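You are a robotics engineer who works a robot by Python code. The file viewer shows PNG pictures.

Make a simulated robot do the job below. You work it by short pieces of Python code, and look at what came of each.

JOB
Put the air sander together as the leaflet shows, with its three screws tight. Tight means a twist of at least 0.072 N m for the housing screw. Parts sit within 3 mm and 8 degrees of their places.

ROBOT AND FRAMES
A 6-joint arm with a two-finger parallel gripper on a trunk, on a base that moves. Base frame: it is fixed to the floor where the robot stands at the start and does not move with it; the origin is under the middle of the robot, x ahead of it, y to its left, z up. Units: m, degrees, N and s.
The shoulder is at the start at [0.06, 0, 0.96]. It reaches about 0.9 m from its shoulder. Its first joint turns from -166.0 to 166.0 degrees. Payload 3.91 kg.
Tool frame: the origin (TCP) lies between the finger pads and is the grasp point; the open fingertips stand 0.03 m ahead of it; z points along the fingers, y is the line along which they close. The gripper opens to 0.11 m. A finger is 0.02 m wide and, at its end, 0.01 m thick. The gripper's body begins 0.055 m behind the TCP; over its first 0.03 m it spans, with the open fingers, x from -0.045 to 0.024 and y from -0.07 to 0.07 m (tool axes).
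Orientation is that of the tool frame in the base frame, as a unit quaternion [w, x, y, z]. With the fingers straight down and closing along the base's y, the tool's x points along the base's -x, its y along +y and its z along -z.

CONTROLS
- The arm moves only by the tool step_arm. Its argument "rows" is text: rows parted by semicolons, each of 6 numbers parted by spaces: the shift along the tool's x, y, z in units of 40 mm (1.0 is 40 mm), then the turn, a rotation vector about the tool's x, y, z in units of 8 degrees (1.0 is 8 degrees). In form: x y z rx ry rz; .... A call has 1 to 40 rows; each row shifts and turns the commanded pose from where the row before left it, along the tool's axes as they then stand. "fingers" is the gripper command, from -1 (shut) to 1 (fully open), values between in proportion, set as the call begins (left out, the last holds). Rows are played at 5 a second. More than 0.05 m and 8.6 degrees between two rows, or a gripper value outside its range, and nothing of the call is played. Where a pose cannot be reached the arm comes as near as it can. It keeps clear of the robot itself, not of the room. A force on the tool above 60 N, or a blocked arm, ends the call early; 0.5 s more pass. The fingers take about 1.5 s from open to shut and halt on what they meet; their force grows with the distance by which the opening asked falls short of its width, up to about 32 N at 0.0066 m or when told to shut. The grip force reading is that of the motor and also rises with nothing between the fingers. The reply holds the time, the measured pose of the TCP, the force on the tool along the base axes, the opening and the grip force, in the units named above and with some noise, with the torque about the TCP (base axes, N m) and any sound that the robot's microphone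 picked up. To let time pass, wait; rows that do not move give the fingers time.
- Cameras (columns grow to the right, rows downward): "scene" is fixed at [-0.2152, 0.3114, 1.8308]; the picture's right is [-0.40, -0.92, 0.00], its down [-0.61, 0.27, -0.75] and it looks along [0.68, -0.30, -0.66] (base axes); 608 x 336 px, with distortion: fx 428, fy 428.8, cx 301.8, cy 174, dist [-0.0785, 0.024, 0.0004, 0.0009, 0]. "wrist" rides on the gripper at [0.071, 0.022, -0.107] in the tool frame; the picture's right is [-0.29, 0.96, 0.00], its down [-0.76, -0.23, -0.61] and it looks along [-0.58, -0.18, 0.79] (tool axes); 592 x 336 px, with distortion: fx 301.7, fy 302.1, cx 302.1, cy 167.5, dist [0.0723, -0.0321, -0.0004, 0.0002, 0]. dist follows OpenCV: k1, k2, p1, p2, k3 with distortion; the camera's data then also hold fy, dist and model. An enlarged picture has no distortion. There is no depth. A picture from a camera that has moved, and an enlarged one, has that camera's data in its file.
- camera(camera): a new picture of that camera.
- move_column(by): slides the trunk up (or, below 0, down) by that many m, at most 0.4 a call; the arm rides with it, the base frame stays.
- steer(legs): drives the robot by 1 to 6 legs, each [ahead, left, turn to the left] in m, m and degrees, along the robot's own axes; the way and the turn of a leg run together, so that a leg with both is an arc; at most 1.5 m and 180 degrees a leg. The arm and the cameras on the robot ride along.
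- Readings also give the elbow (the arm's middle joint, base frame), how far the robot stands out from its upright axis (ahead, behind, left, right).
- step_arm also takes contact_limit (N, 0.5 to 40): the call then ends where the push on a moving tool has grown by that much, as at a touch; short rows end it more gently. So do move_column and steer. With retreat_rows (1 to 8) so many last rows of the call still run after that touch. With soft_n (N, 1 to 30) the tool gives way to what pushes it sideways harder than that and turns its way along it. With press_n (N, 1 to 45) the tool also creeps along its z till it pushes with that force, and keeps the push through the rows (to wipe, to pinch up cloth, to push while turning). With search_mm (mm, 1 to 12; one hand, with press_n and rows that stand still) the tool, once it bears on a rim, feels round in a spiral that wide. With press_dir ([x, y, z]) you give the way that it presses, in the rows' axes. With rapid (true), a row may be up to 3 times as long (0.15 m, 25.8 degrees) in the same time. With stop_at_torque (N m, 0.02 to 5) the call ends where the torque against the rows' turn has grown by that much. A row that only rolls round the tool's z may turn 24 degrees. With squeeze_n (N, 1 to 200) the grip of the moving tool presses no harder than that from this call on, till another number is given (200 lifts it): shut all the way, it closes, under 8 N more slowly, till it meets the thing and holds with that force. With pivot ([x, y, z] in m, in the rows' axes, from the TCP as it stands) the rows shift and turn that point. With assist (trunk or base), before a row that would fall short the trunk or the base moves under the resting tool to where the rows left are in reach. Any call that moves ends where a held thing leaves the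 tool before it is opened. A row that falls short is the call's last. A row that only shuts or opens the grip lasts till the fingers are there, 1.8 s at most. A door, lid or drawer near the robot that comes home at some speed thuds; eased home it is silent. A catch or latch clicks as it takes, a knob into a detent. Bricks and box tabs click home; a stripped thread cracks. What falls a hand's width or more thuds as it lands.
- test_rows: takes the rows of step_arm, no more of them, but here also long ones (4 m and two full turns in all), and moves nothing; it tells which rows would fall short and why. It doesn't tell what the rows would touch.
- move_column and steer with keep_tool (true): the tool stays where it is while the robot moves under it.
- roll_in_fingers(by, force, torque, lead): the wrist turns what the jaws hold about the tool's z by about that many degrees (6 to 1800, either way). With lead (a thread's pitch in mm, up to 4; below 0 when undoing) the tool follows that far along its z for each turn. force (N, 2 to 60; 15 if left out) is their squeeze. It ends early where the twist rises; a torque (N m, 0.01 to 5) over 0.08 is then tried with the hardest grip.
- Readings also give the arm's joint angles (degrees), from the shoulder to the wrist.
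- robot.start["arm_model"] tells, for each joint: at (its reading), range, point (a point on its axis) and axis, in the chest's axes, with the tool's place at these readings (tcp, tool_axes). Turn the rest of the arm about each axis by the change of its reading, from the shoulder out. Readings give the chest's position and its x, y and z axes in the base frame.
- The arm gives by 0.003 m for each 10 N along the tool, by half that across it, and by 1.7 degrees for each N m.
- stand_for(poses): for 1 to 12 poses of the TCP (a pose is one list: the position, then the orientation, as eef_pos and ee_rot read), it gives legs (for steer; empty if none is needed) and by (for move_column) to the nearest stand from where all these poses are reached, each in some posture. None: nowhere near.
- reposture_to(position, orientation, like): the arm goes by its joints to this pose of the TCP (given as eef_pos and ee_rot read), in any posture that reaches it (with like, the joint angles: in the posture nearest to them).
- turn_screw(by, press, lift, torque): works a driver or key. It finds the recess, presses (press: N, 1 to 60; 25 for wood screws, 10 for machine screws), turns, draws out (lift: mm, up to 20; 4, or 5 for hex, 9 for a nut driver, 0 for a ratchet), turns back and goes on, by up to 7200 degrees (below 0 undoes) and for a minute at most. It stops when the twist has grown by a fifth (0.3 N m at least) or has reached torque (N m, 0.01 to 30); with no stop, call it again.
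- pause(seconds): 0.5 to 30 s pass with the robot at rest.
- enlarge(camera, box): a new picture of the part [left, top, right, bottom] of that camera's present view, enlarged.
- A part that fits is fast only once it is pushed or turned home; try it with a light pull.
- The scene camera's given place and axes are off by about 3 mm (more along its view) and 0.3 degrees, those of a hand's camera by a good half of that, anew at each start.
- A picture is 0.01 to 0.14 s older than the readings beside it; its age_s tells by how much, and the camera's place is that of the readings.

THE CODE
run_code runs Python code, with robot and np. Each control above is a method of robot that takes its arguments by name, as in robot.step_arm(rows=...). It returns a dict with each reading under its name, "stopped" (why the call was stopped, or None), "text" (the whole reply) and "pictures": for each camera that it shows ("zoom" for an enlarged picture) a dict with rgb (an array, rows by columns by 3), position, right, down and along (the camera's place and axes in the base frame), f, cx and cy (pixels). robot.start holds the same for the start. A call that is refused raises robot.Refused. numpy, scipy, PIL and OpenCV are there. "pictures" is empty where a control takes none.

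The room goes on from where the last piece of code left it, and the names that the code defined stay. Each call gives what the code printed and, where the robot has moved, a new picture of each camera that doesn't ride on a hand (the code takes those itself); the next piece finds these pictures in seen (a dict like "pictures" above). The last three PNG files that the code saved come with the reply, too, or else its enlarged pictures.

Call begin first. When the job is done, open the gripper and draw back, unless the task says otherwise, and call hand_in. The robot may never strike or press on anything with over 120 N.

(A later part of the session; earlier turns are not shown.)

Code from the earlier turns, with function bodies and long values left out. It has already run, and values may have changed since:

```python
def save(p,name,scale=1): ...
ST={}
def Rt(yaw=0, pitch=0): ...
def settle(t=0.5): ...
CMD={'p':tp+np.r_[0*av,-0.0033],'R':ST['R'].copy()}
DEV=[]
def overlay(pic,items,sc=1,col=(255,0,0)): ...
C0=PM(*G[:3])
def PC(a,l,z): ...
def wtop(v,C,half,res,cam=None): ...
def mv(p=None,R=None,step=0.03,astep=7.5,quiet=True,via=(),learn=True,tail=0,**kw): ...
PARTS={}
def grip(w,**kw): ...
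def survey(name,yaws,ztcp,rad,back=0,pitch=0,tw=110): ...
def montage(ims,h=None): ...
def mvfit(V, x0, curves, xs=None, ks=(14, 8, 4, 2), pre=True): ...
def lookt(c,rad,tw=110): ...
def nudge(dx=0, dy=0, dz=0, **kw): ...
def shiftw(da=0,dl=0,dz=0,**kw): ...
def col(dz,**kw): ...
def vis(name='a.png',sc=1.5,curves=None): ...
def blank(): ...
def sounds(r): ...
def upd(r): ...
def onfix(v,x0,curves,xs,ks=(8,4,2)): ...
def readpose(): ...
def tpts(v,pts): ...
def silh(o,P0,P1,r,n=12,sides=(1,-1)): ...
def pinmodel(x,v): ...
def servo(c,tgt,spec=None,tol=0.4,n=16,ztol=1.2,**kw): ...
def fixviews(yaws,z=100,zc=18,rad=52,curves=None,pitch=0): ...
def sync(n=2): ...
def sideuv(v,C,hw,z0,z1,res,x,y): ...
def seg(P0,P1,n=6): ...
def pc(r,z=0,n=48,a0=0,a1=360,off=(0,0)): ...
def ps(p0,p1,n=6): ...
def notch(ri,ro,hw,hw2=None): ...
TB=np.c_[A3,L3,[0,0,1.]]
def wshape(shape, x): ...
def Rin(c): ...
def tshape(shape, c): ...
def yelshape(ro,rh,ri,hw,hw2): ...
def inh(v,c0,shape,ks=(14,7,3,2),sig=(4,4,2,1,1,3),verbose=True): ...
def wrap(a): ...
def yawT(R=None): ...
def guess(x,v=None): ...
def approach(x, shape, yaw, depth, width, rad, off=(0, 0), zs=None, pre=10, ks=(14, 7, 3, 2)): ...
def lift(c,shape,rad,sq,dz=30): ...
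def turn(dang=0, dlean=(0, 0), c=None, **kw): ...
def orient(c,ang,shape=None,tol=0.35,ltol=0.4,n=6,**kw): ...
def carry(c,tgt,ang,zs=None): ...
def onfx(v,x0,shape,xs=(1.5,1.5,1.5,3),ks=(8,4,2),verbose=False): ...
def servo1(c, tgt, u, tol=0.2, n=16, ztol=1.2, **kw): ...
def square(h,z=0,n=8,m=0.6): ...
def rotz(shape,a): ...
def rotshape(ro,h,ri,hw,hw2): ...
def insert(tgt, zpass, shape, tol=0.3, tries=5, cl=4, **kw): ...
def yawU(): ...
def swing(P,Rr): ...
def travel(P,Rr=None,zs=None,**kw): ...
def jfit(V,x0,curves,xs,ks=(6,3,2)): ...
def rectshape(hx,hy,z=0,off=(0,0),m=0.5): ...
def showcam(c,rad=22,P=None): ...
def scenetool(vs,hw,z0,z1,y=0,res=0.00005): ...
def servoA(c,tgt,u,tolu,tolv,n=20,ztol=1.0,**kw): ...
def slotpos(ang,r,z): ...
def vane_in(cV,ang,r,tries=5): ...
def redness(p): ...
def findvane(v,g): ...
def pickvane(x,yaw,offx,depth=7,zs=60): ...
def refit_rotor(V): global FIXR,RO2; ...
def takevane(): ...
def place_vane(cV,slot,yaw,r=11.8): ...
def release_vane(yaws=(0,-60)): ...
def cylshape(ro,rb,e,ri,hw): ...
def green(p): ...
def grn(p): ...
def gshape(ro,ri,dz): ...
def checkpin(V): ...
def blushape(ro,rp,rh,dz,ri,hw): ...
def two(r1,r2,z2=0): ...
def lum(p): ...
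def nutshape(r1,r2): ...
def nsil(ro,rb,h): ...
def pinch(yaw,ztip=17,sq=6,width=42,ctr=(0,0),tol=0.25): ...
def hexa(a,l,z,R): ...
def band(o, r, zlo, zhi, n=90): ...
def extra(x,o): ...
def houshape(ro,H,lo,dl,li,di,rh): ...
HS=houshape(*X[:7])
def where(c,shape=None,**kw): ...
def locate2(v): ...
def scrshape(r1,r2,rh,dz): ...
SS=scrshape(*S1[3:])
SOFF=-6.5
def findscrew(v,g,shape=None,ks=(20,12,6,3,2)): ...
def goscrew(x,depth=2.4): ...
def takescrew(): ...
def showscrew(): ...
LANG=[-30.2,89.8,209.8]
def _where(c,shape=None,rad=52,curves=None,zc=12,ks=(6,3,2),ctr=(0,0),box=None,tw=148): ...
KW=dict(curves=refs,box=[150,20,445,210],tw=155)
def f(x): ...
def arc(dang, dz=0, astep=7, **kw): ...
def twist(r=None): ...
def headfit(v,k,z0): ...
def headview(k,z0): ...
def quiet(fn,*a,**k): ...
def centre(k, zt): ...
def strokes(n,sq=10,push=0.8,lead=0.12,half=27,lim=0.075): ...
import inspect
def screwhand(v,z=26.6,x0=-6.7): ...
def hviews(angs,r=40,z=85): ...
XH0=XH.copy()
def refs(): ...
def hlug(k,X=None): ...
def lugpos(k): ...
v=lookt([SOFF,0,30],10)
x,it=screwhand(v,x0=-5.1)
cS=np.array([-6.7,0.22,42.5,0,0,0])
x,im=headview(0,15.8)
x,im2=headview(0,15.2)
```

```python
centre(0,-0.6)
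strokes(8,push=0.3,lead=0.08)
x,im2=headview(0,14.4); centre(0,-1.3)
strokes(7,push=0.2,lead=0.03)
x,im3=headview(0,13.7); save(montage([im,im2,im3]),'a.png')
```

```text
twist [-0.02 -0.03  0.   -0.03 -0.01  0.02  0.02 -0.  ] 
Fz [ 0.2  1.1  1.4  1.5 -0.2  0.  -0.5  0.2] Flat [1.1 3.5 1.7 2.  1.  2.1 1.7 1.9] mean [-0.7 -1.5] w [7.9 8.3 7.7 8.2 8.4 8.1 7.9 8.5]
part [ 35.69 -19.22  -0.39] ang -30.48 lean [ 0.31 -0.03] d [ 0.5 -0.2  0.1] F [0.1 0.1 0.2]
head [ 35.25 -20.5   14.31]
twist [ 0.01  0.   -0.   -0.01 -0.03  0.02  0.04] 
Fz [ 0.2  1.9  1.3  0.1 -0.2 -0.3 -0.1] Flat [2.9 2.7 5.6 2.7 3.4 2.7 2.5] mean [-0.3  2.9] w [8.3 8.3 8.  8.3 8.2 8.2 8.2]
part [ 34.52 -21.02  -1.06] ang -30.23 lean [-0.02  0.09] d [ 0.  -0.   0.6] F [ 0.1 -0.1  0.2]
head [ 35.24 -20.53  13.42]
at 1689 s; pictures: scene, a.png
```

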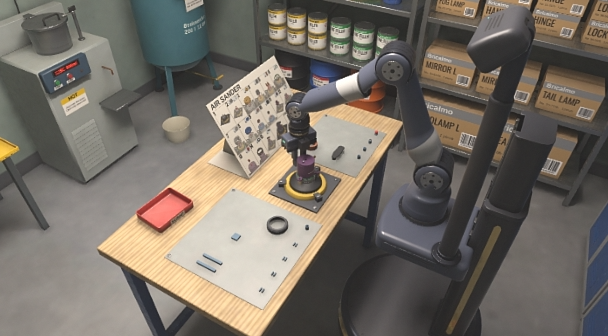

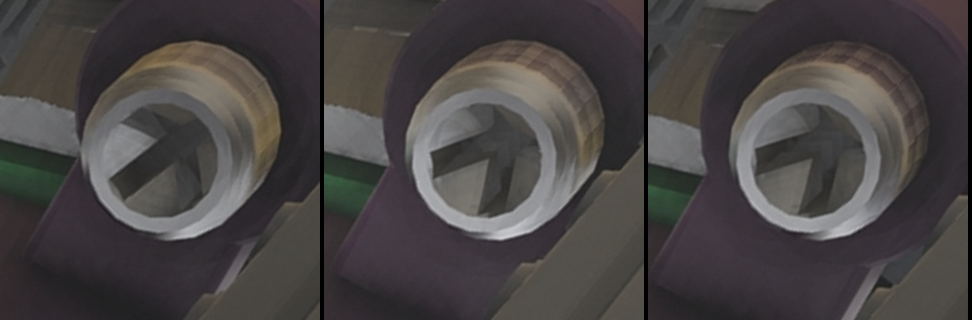

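```python
shiftw(0,0,20); mv(np.r_[CMD['p'][:2],C0[2]+0.13]); swing(PC(-20,-150,135),Rt(60,0))
PARTS['s3']=np.array([-101.4,-344,-40.2])
V=survey('s3',[40,0,-40],55,16)
x3=mvfit(V,PARTS['s3'],lambda x:wshape(SS,np.r_[x,0]),xs=[3,3,0.3])
save(montage([wtop(v,PC(*x3),0.014,0.0001) for v in V]),'c.png')
c=goscrew([x3[0],x3[1],-40.2])
```

```text
fit n 195 of 264 med 0.11 inl 0.97
[-101.37 -344.8   -40.35] view shifts [[-0.3, 0.2, 0.0], [0.3, 0.4, 0.1], [-0.0, -0.5, 0.1]]
fit n 49 of 88 med 0.21 inl 0.96
[  -4.99    0.6    39.18    0.     -0.   -179.64]
fit n 43 of 88 med 0.22 inl 0.98
[  -6.5     0.29   28.22    0.      0.   -179.64]
at 1709 s; pictures: scene, c.png, b.png, a.png
```

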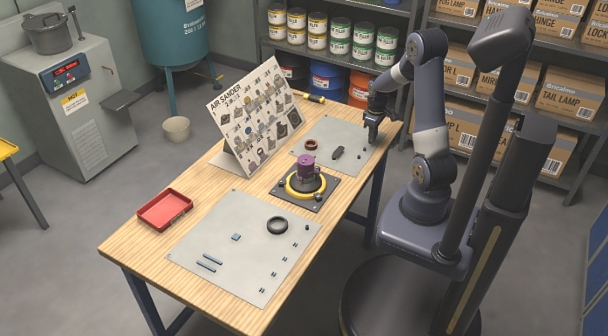

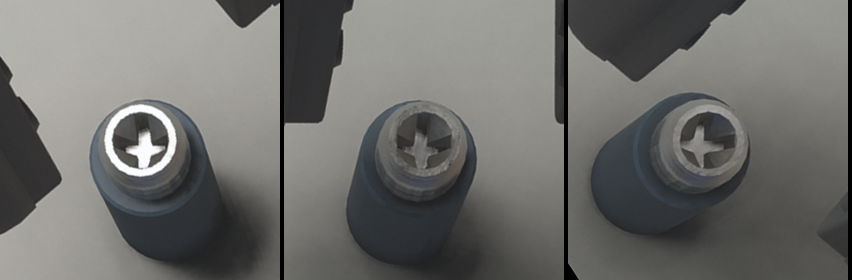

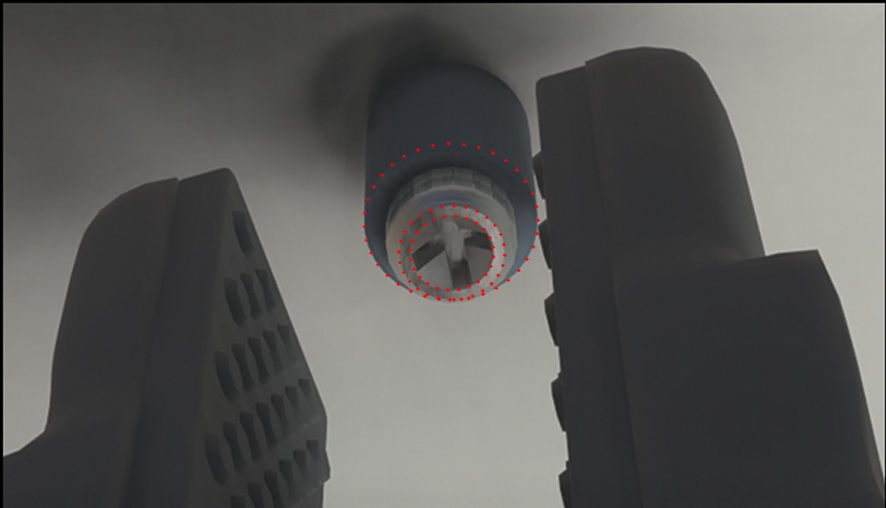

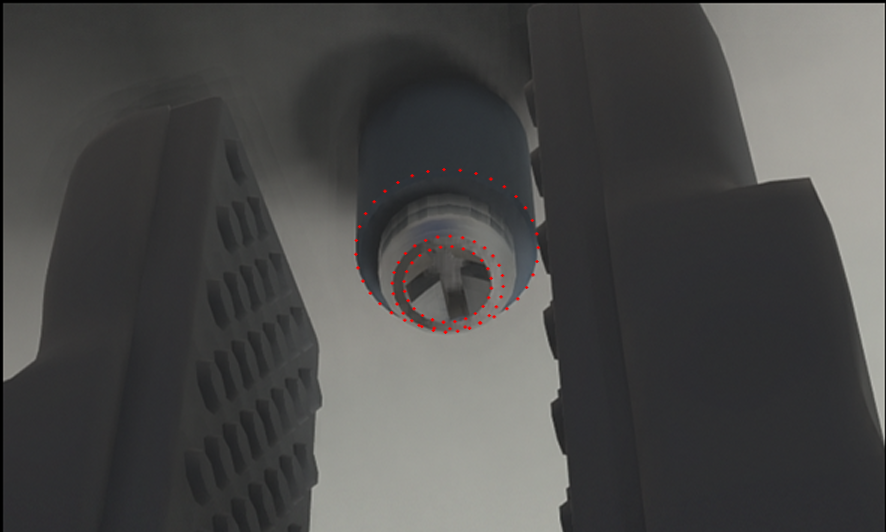

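```python
takescrew(); im,v=showscrew()
mv(CMD['p']+[0,0,0.03],Rt(29,0)); settle(); v=lookt([SOFF,0,30],8)
for x0 in (-5,-5.7,-6.4,-7.1):
    x,it=screwhand(v,x0=x0); print(x0,x)
save(v,'b.png',2)
```

```text
[ 0.18 -0.04  0.04] 0.0099
>> ['stopped: the force on the tool changed by as much as was asked; the commanded pose is now the measured one']
STOP the force on the tool changed by as much as was asked; the commanded pose is now the measured one
-41.88248255135704 [-0.81 -0.6   1.09] [-107.8307 -345.0319  -44.0928]
[-0.21  0.37  0.72]
p [ 0.9006 -0.486   0.8481] yaw 37.09 tilt [-0.04  0.11] F [0.6, 0.2, 0.5] M [-0.01, 0.02, 0.01] w 0.008 gf 32.0 stop None
p [ 0.9002 -0.4875  0.889 ] yaw 37.09 tilt [-0.04  0.11] F [0.6, -0.3, 0.1] M [0.0, -0.03, -0.03] w 0.008 gf 32.2 stop None
fit n 7 of 32 med 0.21 inl 1.00
-5 [-5.3699 -0.0687 26.5999]
fit n 9 of 32 med 0.39 inl 0.89
-5.7 [-5.8488  0.3228 26.6001]
fit n 27 of 32 med 0.13 inl 1.00
-6.4 [-6.6326  0.2481 26.6   ]
fit n 25 of 32 med 0.11 inl 1.00
-7.1 [-6.6376  0.2439 26.6002]
at 1723 s; pictures: scene, a.png, b.png
```

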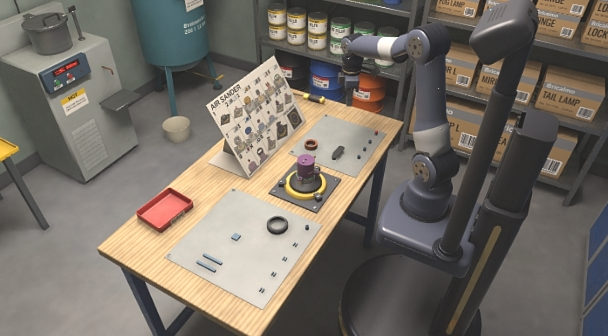

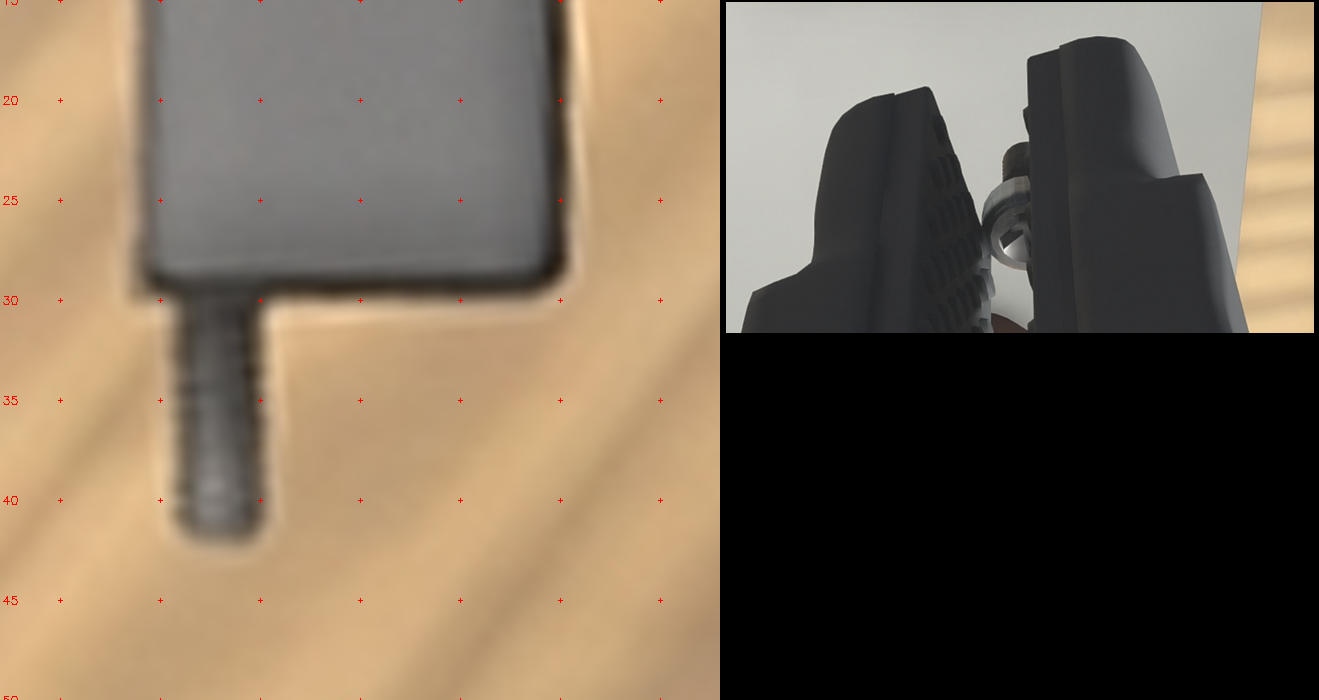

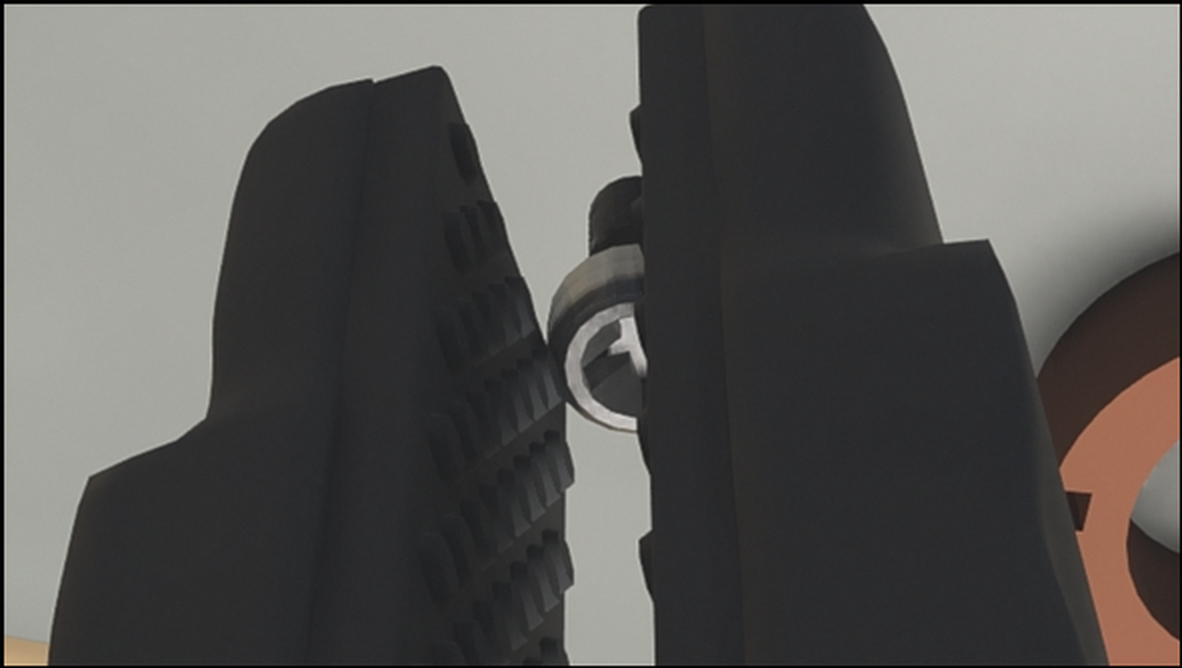

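```python
cS=np.array([-6.65,0.2,42.5,0,0,0]); k=1; LP=lugpos(1)
carry(cS,[*LP,75],LANG[k],zs=130); print(ST['r']['joint angles'])
w=where(cS,**KW); orient(cS,LANG[k],**KW); v=ST['v']
Xn=jfit([v],XH0,lambda x:wshape(HS,x),[1.5,1.5,0.1,2,0.1,0.1],ks=(12,6,3,2)); print(Xn.round(2),[(hlug(j,Xn)-lugpos(j)).round(2) for j in range(3)])
vis(curves=refs()+wshape(HS,Xn))
```

```text
[-20.3, 23.9, 0.0, 88.6, -0.1, 67.4, 110.4]
part [-0.45 41.21 74.17] ang 89.76 lean [-0.14  0.07] d [ 0.5 -0.   0.4] F [0.1 0.  0.2]
fit n 55 of 204 med 0.18 inl 0.91
[-0.23  0.24  9.   89.6   0.03 -0.02] [array([-0.31,  0.12]), array([-0.09,  0.24]), array([-0.3 ,  0.37])]
at 1729 s; pictures: scene, a.png
```

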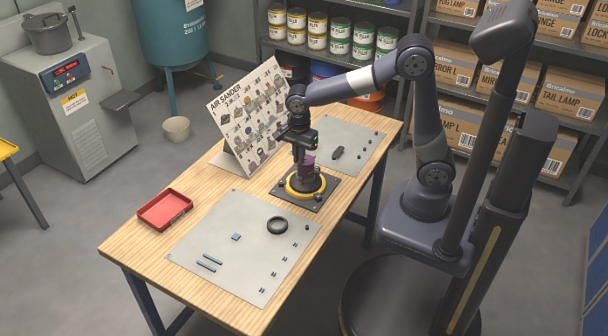

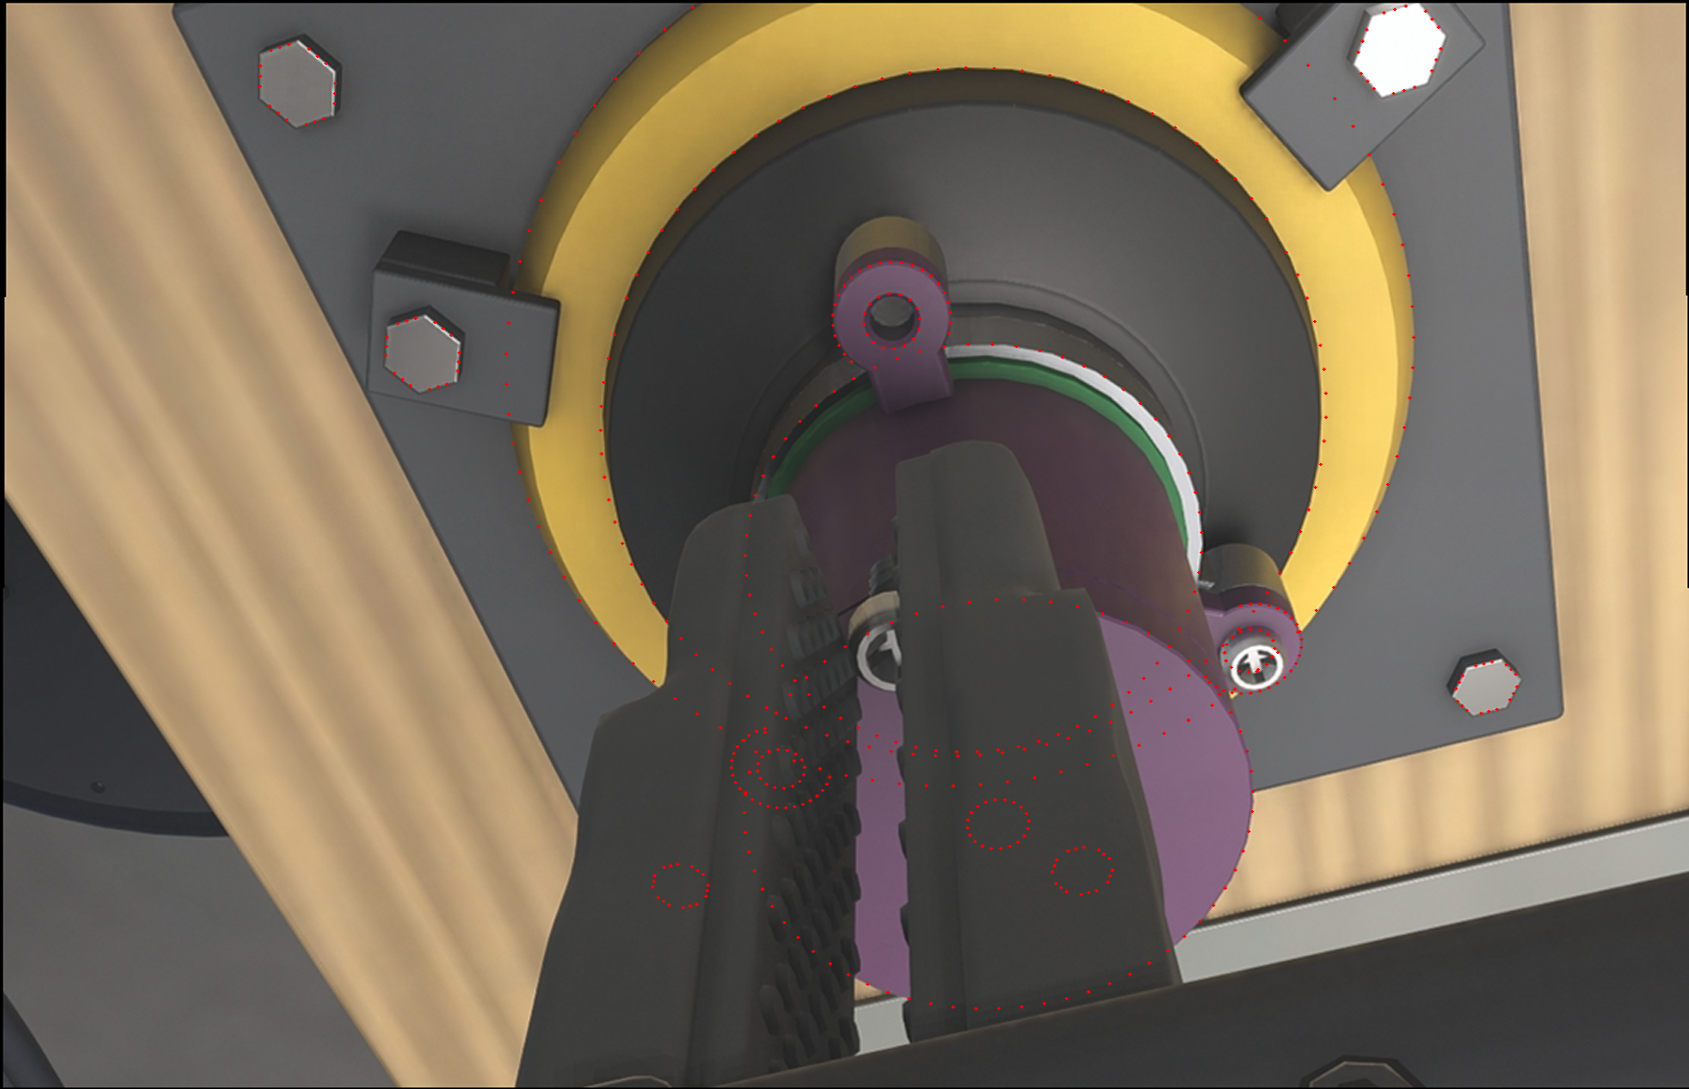

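```python
XH=Xn.copy(); w=ST['w']
shiftw(LP[0]-w[0],LP[1]-w[1],30-w[2]); w=where(cS,**KW)
shiftw(LP[0]-w[0],LP[1]-w[1],13-w[2]); w=where(cS,**KW)
servo(cS,[*LP,11.5],tol=0.38,**KW)
col(-13.5,contact_limit=3); w=where(cS,**KW)
v=lookt([SOFF,0,30],10); x,it=screwhand(v,x0=-6.6); print(x); save(overlay(v,it,2),'a.png')
```

```text
part [-0.47 40.31 30.08] ang 89.76 lean [-0.09  0.13] d [ 0.1 -0.2  0.2] F [ 0.1 -0.1 -0.3]
part [-0.41 40.86 13.46] ang 89.70 lean [-0.08  0.1 ] d [-0.   0.2  0.5] F [ 0.1 -0.5  0.3]
part [ 1.25 40.59 11.11] ang 89.70 lean [-0.08  0.05] d [-0.1 -0.5  0.1] F [-0.3  0.2 -0.2]
part [ 0.47 41.01 11.5 ] ang 89.77 lean [-0.05  0.16] d [-0.  -0.3  0.6] F [-0.4  0.1 -0.2]
part [ 0.84 41.27 11.44] ang 89.77 lean [-0.05  0.16] d [-0.  -0.4  0.6] F [-0.1 -0.5  0. ]
part [ 1.32 41.5  11.46] ang 89.73 lean [-0.03  0.11] d [ 0.3 -0.2  0. ] F [-0.1  0.2  0.1]
part [ 0.83 41.45 11.96] ang 89.72 lean [-0.03  0.11] d [-0.1 -0.2 -0. ] F [-0.1 -0.  -0.2]
part [ 1.49 41.44 11.95] ang 89.73 lean [-0.04  0.11] d [ 0.1 -0.1 -0.1] F [-0.   0.   0.2]
part [ 1.26 40.72 11.31] ang 89.75 lean [-0.11  0.11] d [ 0.5 -0.1  0.2] F [ 0.3 -0.1 -0.1]
part [ 0.59 41.01 11.75] ang 89.75 lean [-0.04  0.07] d [-0.4 -0.   1.4] F [-0.1 -0.3  0. ]
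part [-0.52 40.03 11.84] ang 89.74 lean [-0.1   0.05] d [-0.7 -0.  -0.1] F [ 0.  -0.1  0.1]
part [-0.18 40.21 11.06] ang 89.76 lean [-0.1   0.09] d [ 0.1 -0.4  0.8] F [-0.2 -0.1  0.2]
part [-0.09 41.15 11.61] ang 89.80 lean [-0.17  0.12] d [0.5 0.4 0.4] F [-0.3 -0.   0.2]
part [ 0.1  40.72 10.97] ang 89.76 lean [-0.13  0.15] d [-0.2 -0.4  0.8] F [-0.1  0.2 -0.2]
>> ['stopped: the force on the tool changed by as much as was asked; the commanded pose is now the measured one']
STOP the force on the tool changed by as much as was asked; the commanded pose is now the measured one
part [ 0.21 41.05  0.87] ang 89.73 lean [-0.08  0.17] d [ 0.3 -0.1 -0.2] F [ 0.8 -0.6 -1.2]
fit n 20 of 32 med 0.14 inl 0.95
[-6.6123  0.2722 26.6   ]
at 1749 s; pictures: scene, a.png
```

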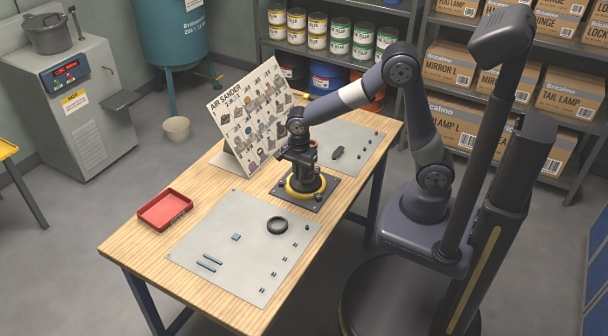

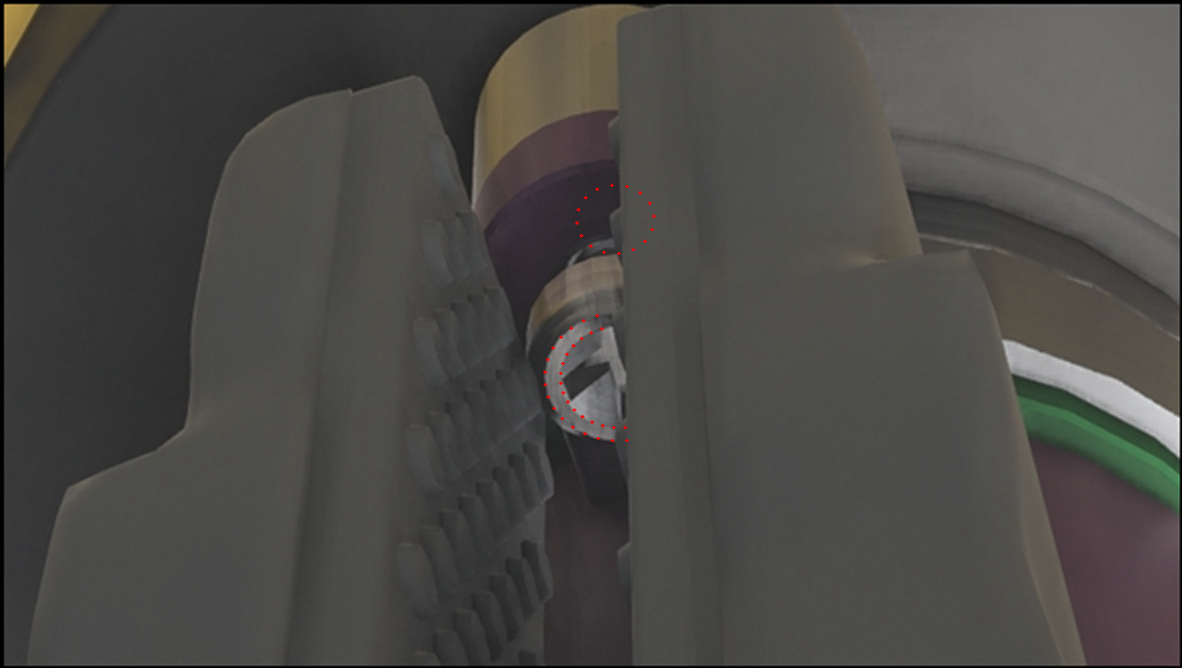

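```python
arc(-27,press_n=3); print(twist()); grip(18); sync(); arc(27,dz=1)
cS=np.array([-6.7,0.22,42.5,0,0,0])
x,im=headview(1,16.0)
centre(1,max(x[2]-15.6,-1.5))
strokes(8,push=0.6)
x,im2=headview(1,15.2); save(montage([im,im2]),'a.png')
```

```text
(np.float64(0.0168268720891492), array([1.2233, 1.4572, 4.2   ]))
part [ 0.36 40.78  0.37] ang 89.77 lean [0.   0.01] d [ 0.6 -0.1  0.9] F [-0.2 -0.2 -0.2]
head [ 0.11 40.78 16.11]
twist [-0.   -0.01  0.02  0.   -0.01 -0.    0.    0.04] 
Fz [1.  1.7 1.3 1.4 1.7 2.9 1.2 1.1] Flat [2.4 2.6 1.8 2.3 2.3 2.4 3.5 2.8] mean [ 1.3 -1. ] w [8.  8.3 8.2 8.  8.1 7.3 8.2 7.7]
part [-0.61 40.25  0.25] ang 89.90 lean [0.09 0.16] d [0.1 0.  1.8] F [ 0.2 -0.  -0.1]
head [ 0.14 40.77 15.07]
at 1803 s; pictures: scene, a.png
```

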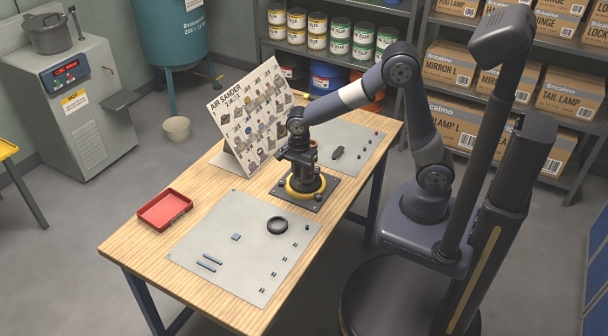

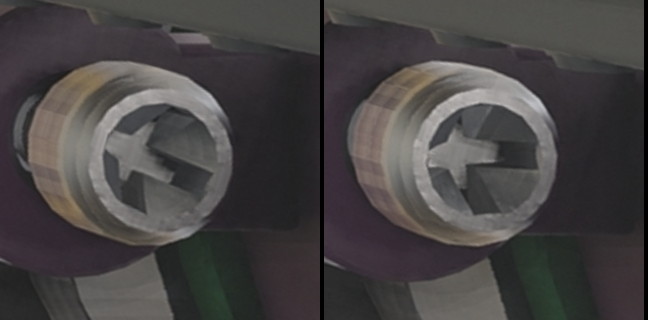

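```python
centre(1,-0.7)
strokes(8,push=0.3,lead=0.08)
x,im2=headview(1,14.2); centre(1,-1.3)
strokes(7,push=0.2,lead=0.03)
x,im3=headview(1,13.4); save(montage([im,im2,im3]),'a.png')
```

```text
clock: 1825.2
eef_pos: [0.75, -0.1128, 0.905]
ee_rot: [-0.002, 0.225, 0.974, 0.003]
wrist_force: [0.0, -0.6, 0.4]
moment: [0.0, 0.01, 0.01]
grip_width: 0.0131
gripper_force: 0.1
joint angles: [-19.9, 29.0, 0.0, 94.0, 0.5, 56.7, 82.5]
elbow: [0.6066, -0.3365, 1.3176]
joints allow a turn about the tool's z of: [90.0, -250.0]
trunk travel left (down, up): [-0.427, 0.163]
robot x, y, heading: [0.4754, -0.4983, 36.6]
stands out: [0.513, 0.296, 0.296, 0.296]
chest position: [0.4731, -0.4973, 0.9834]
chest axes: [[0.8006, 0.5992, -0.0006], [-0.5992, 0.8006, -0.0008], [0.0, 0.0009, 1.0]]
Traceback (most recent call last):
  File "code156", line 2, in <module>
    strokes(8,push=0.3,lead=0.08)
    ~~~~~~~^^^^^^^^^^^^^^^^^^^^^^
  File "code122", line 19, in strokes
    arc(2*half if i<n-1 else half,dz=push-lead)
    ~~~^^^^^^^^^^^^^^^^^^^^^^^^^^^^^^^^^^^^^^^^
  File "code121", line 7, in arc
    return mv(way[-1][0],way[-1][1],via=way[:-1],learn=False,astep=8.4,**kw)
  File "code28", line 19, in mv
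    sync(); print(r['text']); raise Short('fell short by %s'%(e*1000))
                              ^^^^^^^^^^^^^^^^^^^^^^^^^^^^^^^^^^^^^^^^
Short: fell short by [ 1.6953 -2.0638  4.2369]
at 1825 s; pictures: scene, 4949_zoom.png, 4950_zoom.png, 4951_zoom.png
```

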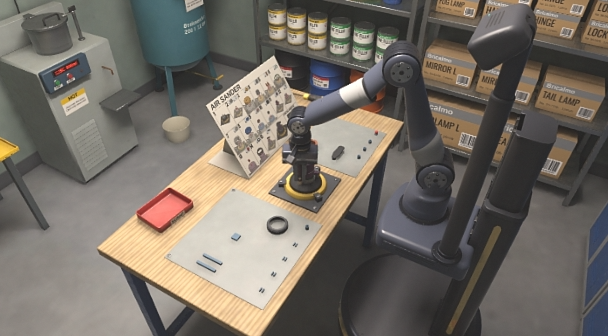

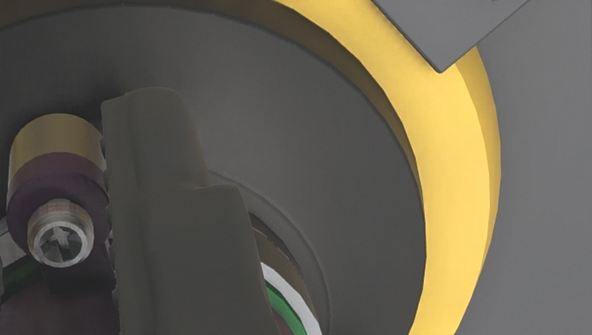

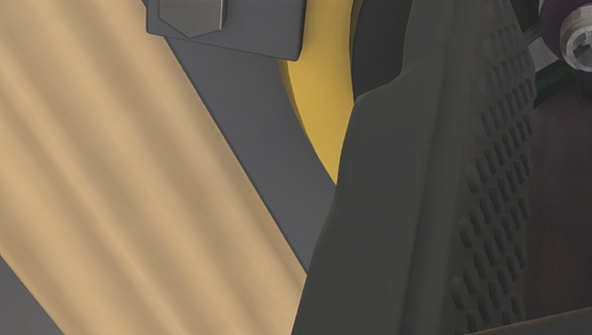

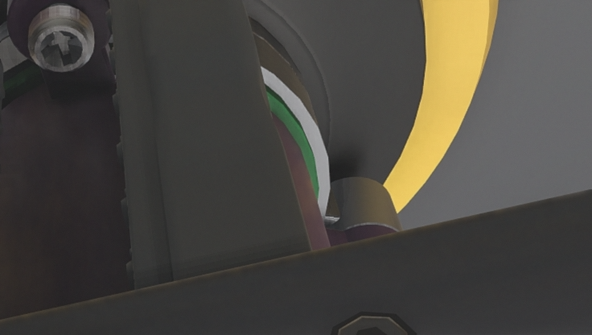

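```python
print(np.array(DEV[-14:])[:,:3].round(4)*1000); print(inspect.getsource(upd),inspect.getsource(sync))
grip(18); w=where(cS,**KW); vis(curves=refs()+wshape(HS,XH))
```

```text
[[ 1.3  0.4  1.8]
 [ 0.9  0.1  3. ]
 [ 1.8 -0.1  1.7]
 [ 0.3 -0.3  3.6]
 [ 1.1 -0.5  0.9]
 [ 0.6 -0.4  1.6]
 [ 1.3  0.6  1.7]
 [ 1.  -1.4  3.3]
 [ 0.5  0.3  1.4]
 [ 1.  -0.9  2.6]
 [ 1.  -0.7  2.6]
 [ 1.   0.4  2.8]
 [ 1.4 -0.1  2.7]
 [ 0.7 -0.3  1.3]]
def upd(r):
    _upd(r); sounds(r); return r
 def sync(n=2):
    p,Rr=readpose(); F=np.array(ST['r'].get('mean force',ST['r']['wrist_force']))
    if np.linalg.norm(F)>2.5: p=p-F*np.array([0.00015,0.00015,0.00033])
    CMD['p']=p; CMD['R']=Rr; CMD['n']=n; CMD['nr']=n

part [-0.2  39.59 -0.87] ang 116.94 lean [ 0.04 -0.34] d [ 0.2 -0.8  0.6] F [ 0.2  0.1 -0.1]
at 1826 s; pictures: scene, a.png
```

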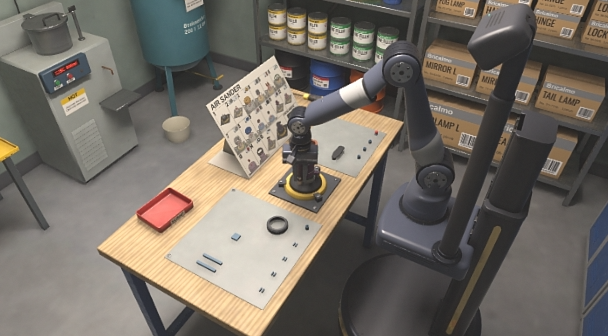

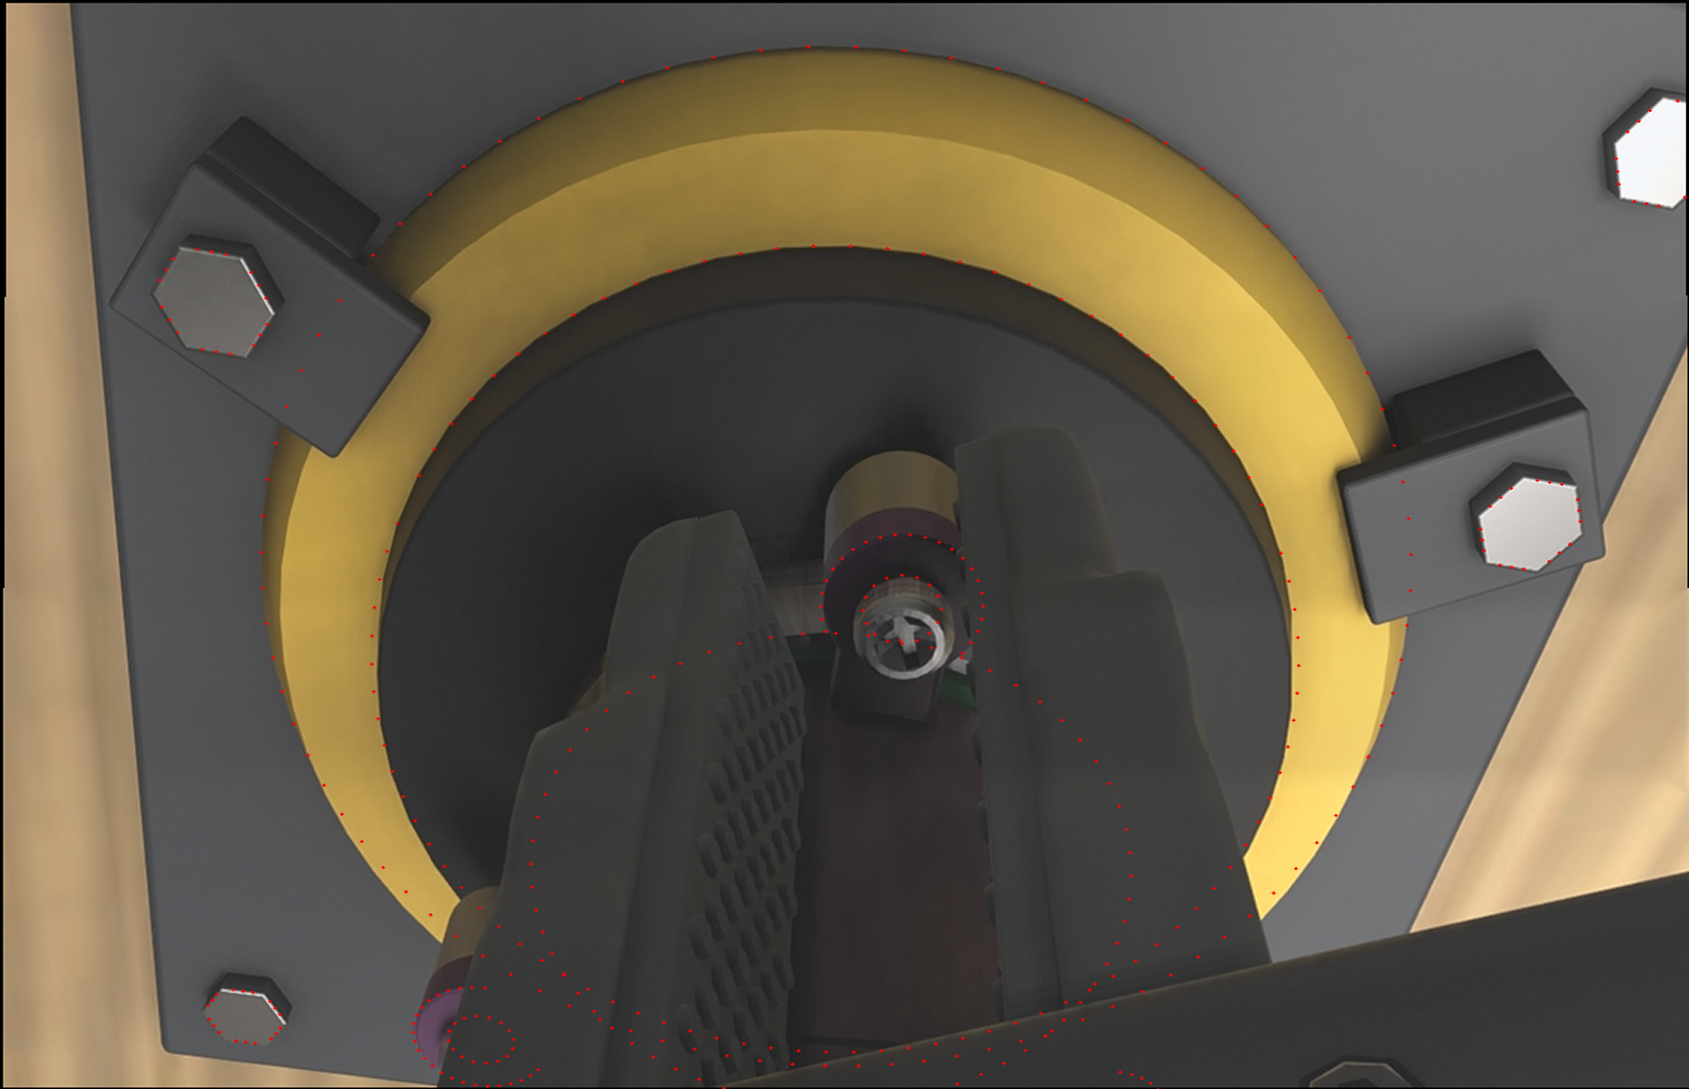

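```python
sync(); arc(-27); x,im=headview(1,14.7); centre(1,-0.9)
n=int((x[2]-13.45)/0.115); print(n)
strokes(n//2,push=0.2,lead=0.06)
x,im2=headview(1,14.0); centre(1,-1.3)
n=int((x[2]-13.3)/0.115); strokes(n,push=0.2,lead=0.03)
x,im3=headview(1,13.4); save(montage([im,im2,im3]),'a.png')
```

```text
part [-0.25 40.04 -0.55] ang 89.70 lean [-0.05 -0.19] d [-0.1 -0.1  0.3] F [-0.2  0.3 -0.2]
head [ 0.15 40.77 14.96]
13
twist [ 0.01 -0.02 -0.02 -0.04  0.   -0.04] 
Fz [-0.2  0.2  0.   0.1  1.9  1.7] Flat [4.3 2.  2.2 1.  2.2 1.9] mean [ 0.2 -1.8] w [8.6 8.3 8.2 8.1 8.5 8.4]
part [ 0.02 41.16 -1.44] ang 89.87 lean [-0.25  0.06] d [-0.1 -0.3  1.4] F [-0.2 -0.1  0.3]
head [ 0.14 40.77 14.25]
twist [ 0.01 -0.03  0.02  0.    0.01 -0.02 -0.03  0.03] 
Fz [-0.2 -0.2  1.4 -0.2  0.4  0.2  0.2  0.2] Flat [3.  3.  1.6 1.4 2.2 1.6 1.7 2.2] mean [ 0.3 -0.6] w [8.4 8.2 7.6 8.2 8.3 8.4 8.4 8.5]
part [-0.36 39.92 -2.67] ang 89.93 lean [-0.1   0.11] d [ 0.3 -0.3  0.8] F [ 0.2  0.2 -0.1]
head [ 0.16 40.77 13.23]
at 1920 s; pictures: scene, a.png
```

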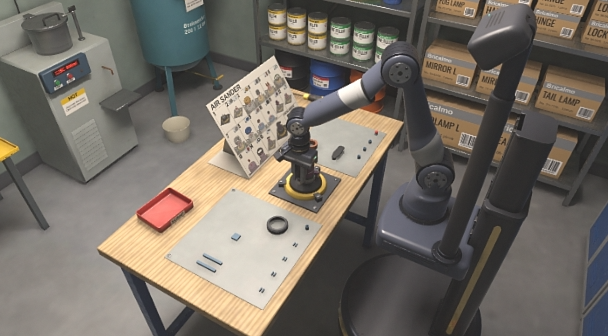

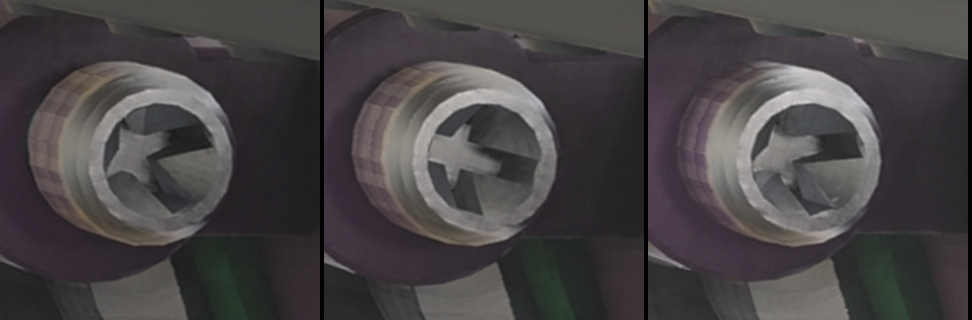

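```python
def twm(n=10):
    T=[];Fs=[]
    for i in range(n):
        r=robot.enlarge(camera='wrist',box=[280,100,320,130]); 
        if 'moment' not in r: r=robot.pause(seconds=0.5)
        F=np.array(r['wrist_force']); M=np.array(r['moment']); d=ST['R']@cS[:3]/1000
        T.append((M-np.cross(d,F))[2]); Fs.append(F)
    return np.mean(T),np.std(T),TB.T@np.mean(Fs,0)
t=robot.pause(seconds=0.5)['clock']; print(twm(), twm()); r=robot.pause(seconds=0.5); print(r['clock']-t); blank()
```

```text
(np.float64(0.0055236728194050675), np.float64(0.01700764314015203), array([ 0.0719, -0.0542,  0.02  ])) (np.float64(-0.00408724256434104), np.float64(0.02473571006811236), array([0.012, 0.016, 0.23 ]))
10.700000000000045
at 1931 s; pictures: scene
```

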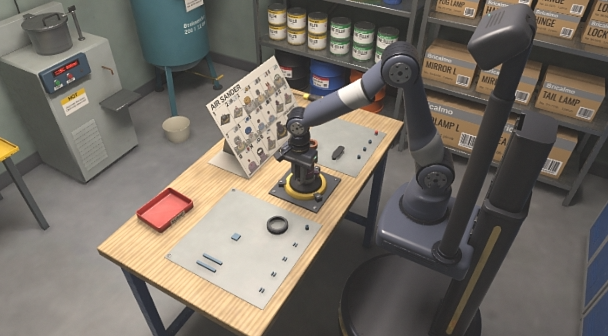

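```python
def twm(n=6):
    T=[];Fs=[]
    for i in range(n):
        r=upd(robot.pause(seconds=0.5)); F=np.array(r['mean force']); M=np.array(r['moment']); d=ST['R']@cS[:3]/1000
        T.append((M-np.cross(d,F))[2]); Fs.append(F)
    return np.mean(T),TB.T@np.mean(Fs,0)
def tstroke(sq,half=27,seg=9,lim=0.10,n=4):
    # one stroke from +half, in steps; ends open at the middle angle; gives the twist after each step
    grip(13.5); arc(half); grip(0,squeeze_n=sq); t0,F0=twm(n); out=[t0]; done=0; gf=ST['r']['gripper_force']; Fz=[F0[2]]
    while done<2*half-0.1:
        r=arc(-seg,astep=3); done+=seg; t,F=twm(n); out.append(t); Fz.append(F[2])
        if t>lim:
            t,F=twm(10); out.append(t)
            if t>lim: break
    print('sq',sq,'gf',gf,'turned',done,'twist',np.round(out,3),'Fz',np.round(Fz,1),'F',F.round(1))
    grip(13.5); arc(done-half); grip(18)
    return np.array(out),done
centre(1,-1.6); IM=[im3]
for i in range(3):
    o,d=tstroke(10,lim=0.06); x,im=headview(1,13.2); IM.append(im)
    if o.max()>0.05: break
    if abs(ST['w'][2]+1.6)>0.8: centre(1,-1.6)
save(montage(IM),'a.png')
```

```text
sq 10 gf 17.9 turned 54 twist [ 0.017 -0.013  0.003 -0.007 -0.017  0.005 -0.007] Fz [-0.1  0.1 -0.  -0.1  0.1 -0.1  0. ] F [-0.9 -2.8  0. ]
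part [-0.91 41.39 -0.46] ang 89.86 lean [-0.14  0.32] d [ 0.5 -0.2  0.3] F [0.4 0.3 0. ]
head [ 0.22 40.76 13.06]
sq 10 gf 11.7 turned 54 twist [ 0.007  0.013  0.008 -0.    -0.004 -0.008 -0.026] Fz [-0.  -0.   0.1 -0.2 -0.  -0.1  0.1] F [ 2.3 -0.7  0.1]
part [-0.71 40.15 -1.46] ang 89.96 lean [-0.26  0.06] d [ 0.1 -0.5 -0.4] F [-0.1  0.2 -0.2]
head [ 0.21 40.75 13.07]
sq 10 gf 18.5 turned 54 twist [-0.001  0.007  0.012 -0.01   0.005  0.003 -0.011] Fz [0.8 0.5 0.6 0.6 0.5 0.7 0.6] F [3.4 0.1 0.6]
part [-0.8  39.65 -2.04] ang 89.94 lean [-0.16  0.34] d [0.1 0.1 1.3] F [-0.4  0.2  0.6]
head [ 0.14 40.77 12.9 ]
at 2013 s; pictures: scene, a.png
```

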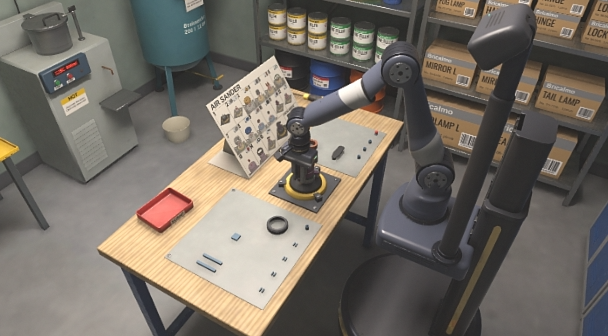

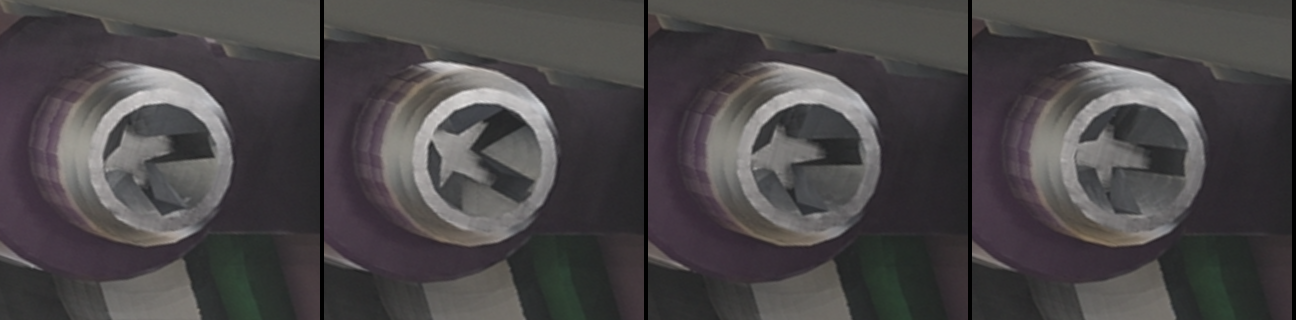

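```python
IM=[im]; centre(1,-1.8)
for i in range(3):
    o,d=tstroke(10,lim=0.06,seg=18,n=5); x,im=headview(1,12.9); IM.append(im)
    if o.max()>0.05: break
    if abs(ST['w'][2]+1.8)>0.8: centre(1,-1.8)
save(montage(IM),'a.png')
```

```text
clock: 2018.6
eef_pos: [0.7478, -0.1118, 0.9017]
ee_rot: [0.003, 0.226, 0.974, -0.002]
wrist_force: [-1.2, 0.1, 0.2]
moment: [0.01, 0.04, 0.01]
grip_width: 0.0141
gripper_force: 0.1
joint angles: [-20.5, 29.2, 0.0, 94.0, -0.5, 56.7, 83.6]
elbow: [0.6016, -0.3341, 1.3161]
joints allow a turn about the tool's z of: [90.0, -250.0]
trunk travel left (down, up): [-0.424, 0.166]
robot x, y, heading: [0.4754, -0.4983, 36.6]
stands out: [0.512, 0.296, 0.296, 0.296]
chest position: [0.4731, -0.4973, 0.9834]
chest axes: [[0.8006, 0.5992, -0.0006], [-0.5992, 0.8006, -0.0008], [0.0, 0.001, 1.0]]
Traceback (most recent call last):
  File "code161", line 3, in <module>
    o,d=tstroke(10,lim=0.06,seg=18,n=5); x,im=headview(1,12.9); IM.append(im)
        ~~~~~~~^^^^^^^^^^^^^^^^^^^^^^^^
  File "code160", line 9, in tstroke
    grip(13.5); arc(half); grip(0,squeeze_n=sq); t0,F0=twm(n); out=[t0]; done=0; gf=ST['r']['gripper_force']; Fz=[F0[2]]
                ~~~^^^^^^
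  File "code121", line 7, in arc
    return mv(way[-1][0],way[-1][1],via=way[:-1],learn=False,astep=8.4,**kw)
  File "code28", line 19, in mv
    sync(); print(r['text']); raise Short('fell short by %s'%(e*1000))
                              ^^^^^^^^^^^^^^^^^^^^^^^^^^^^^^^^^^^^^^^^
Short: fell short by [-3.6618 -3.4459  0.3516]
at 2019 s; pictures: scene, 5342_zoom.png, 5343_zoom.png, 5344_zoom.png
```

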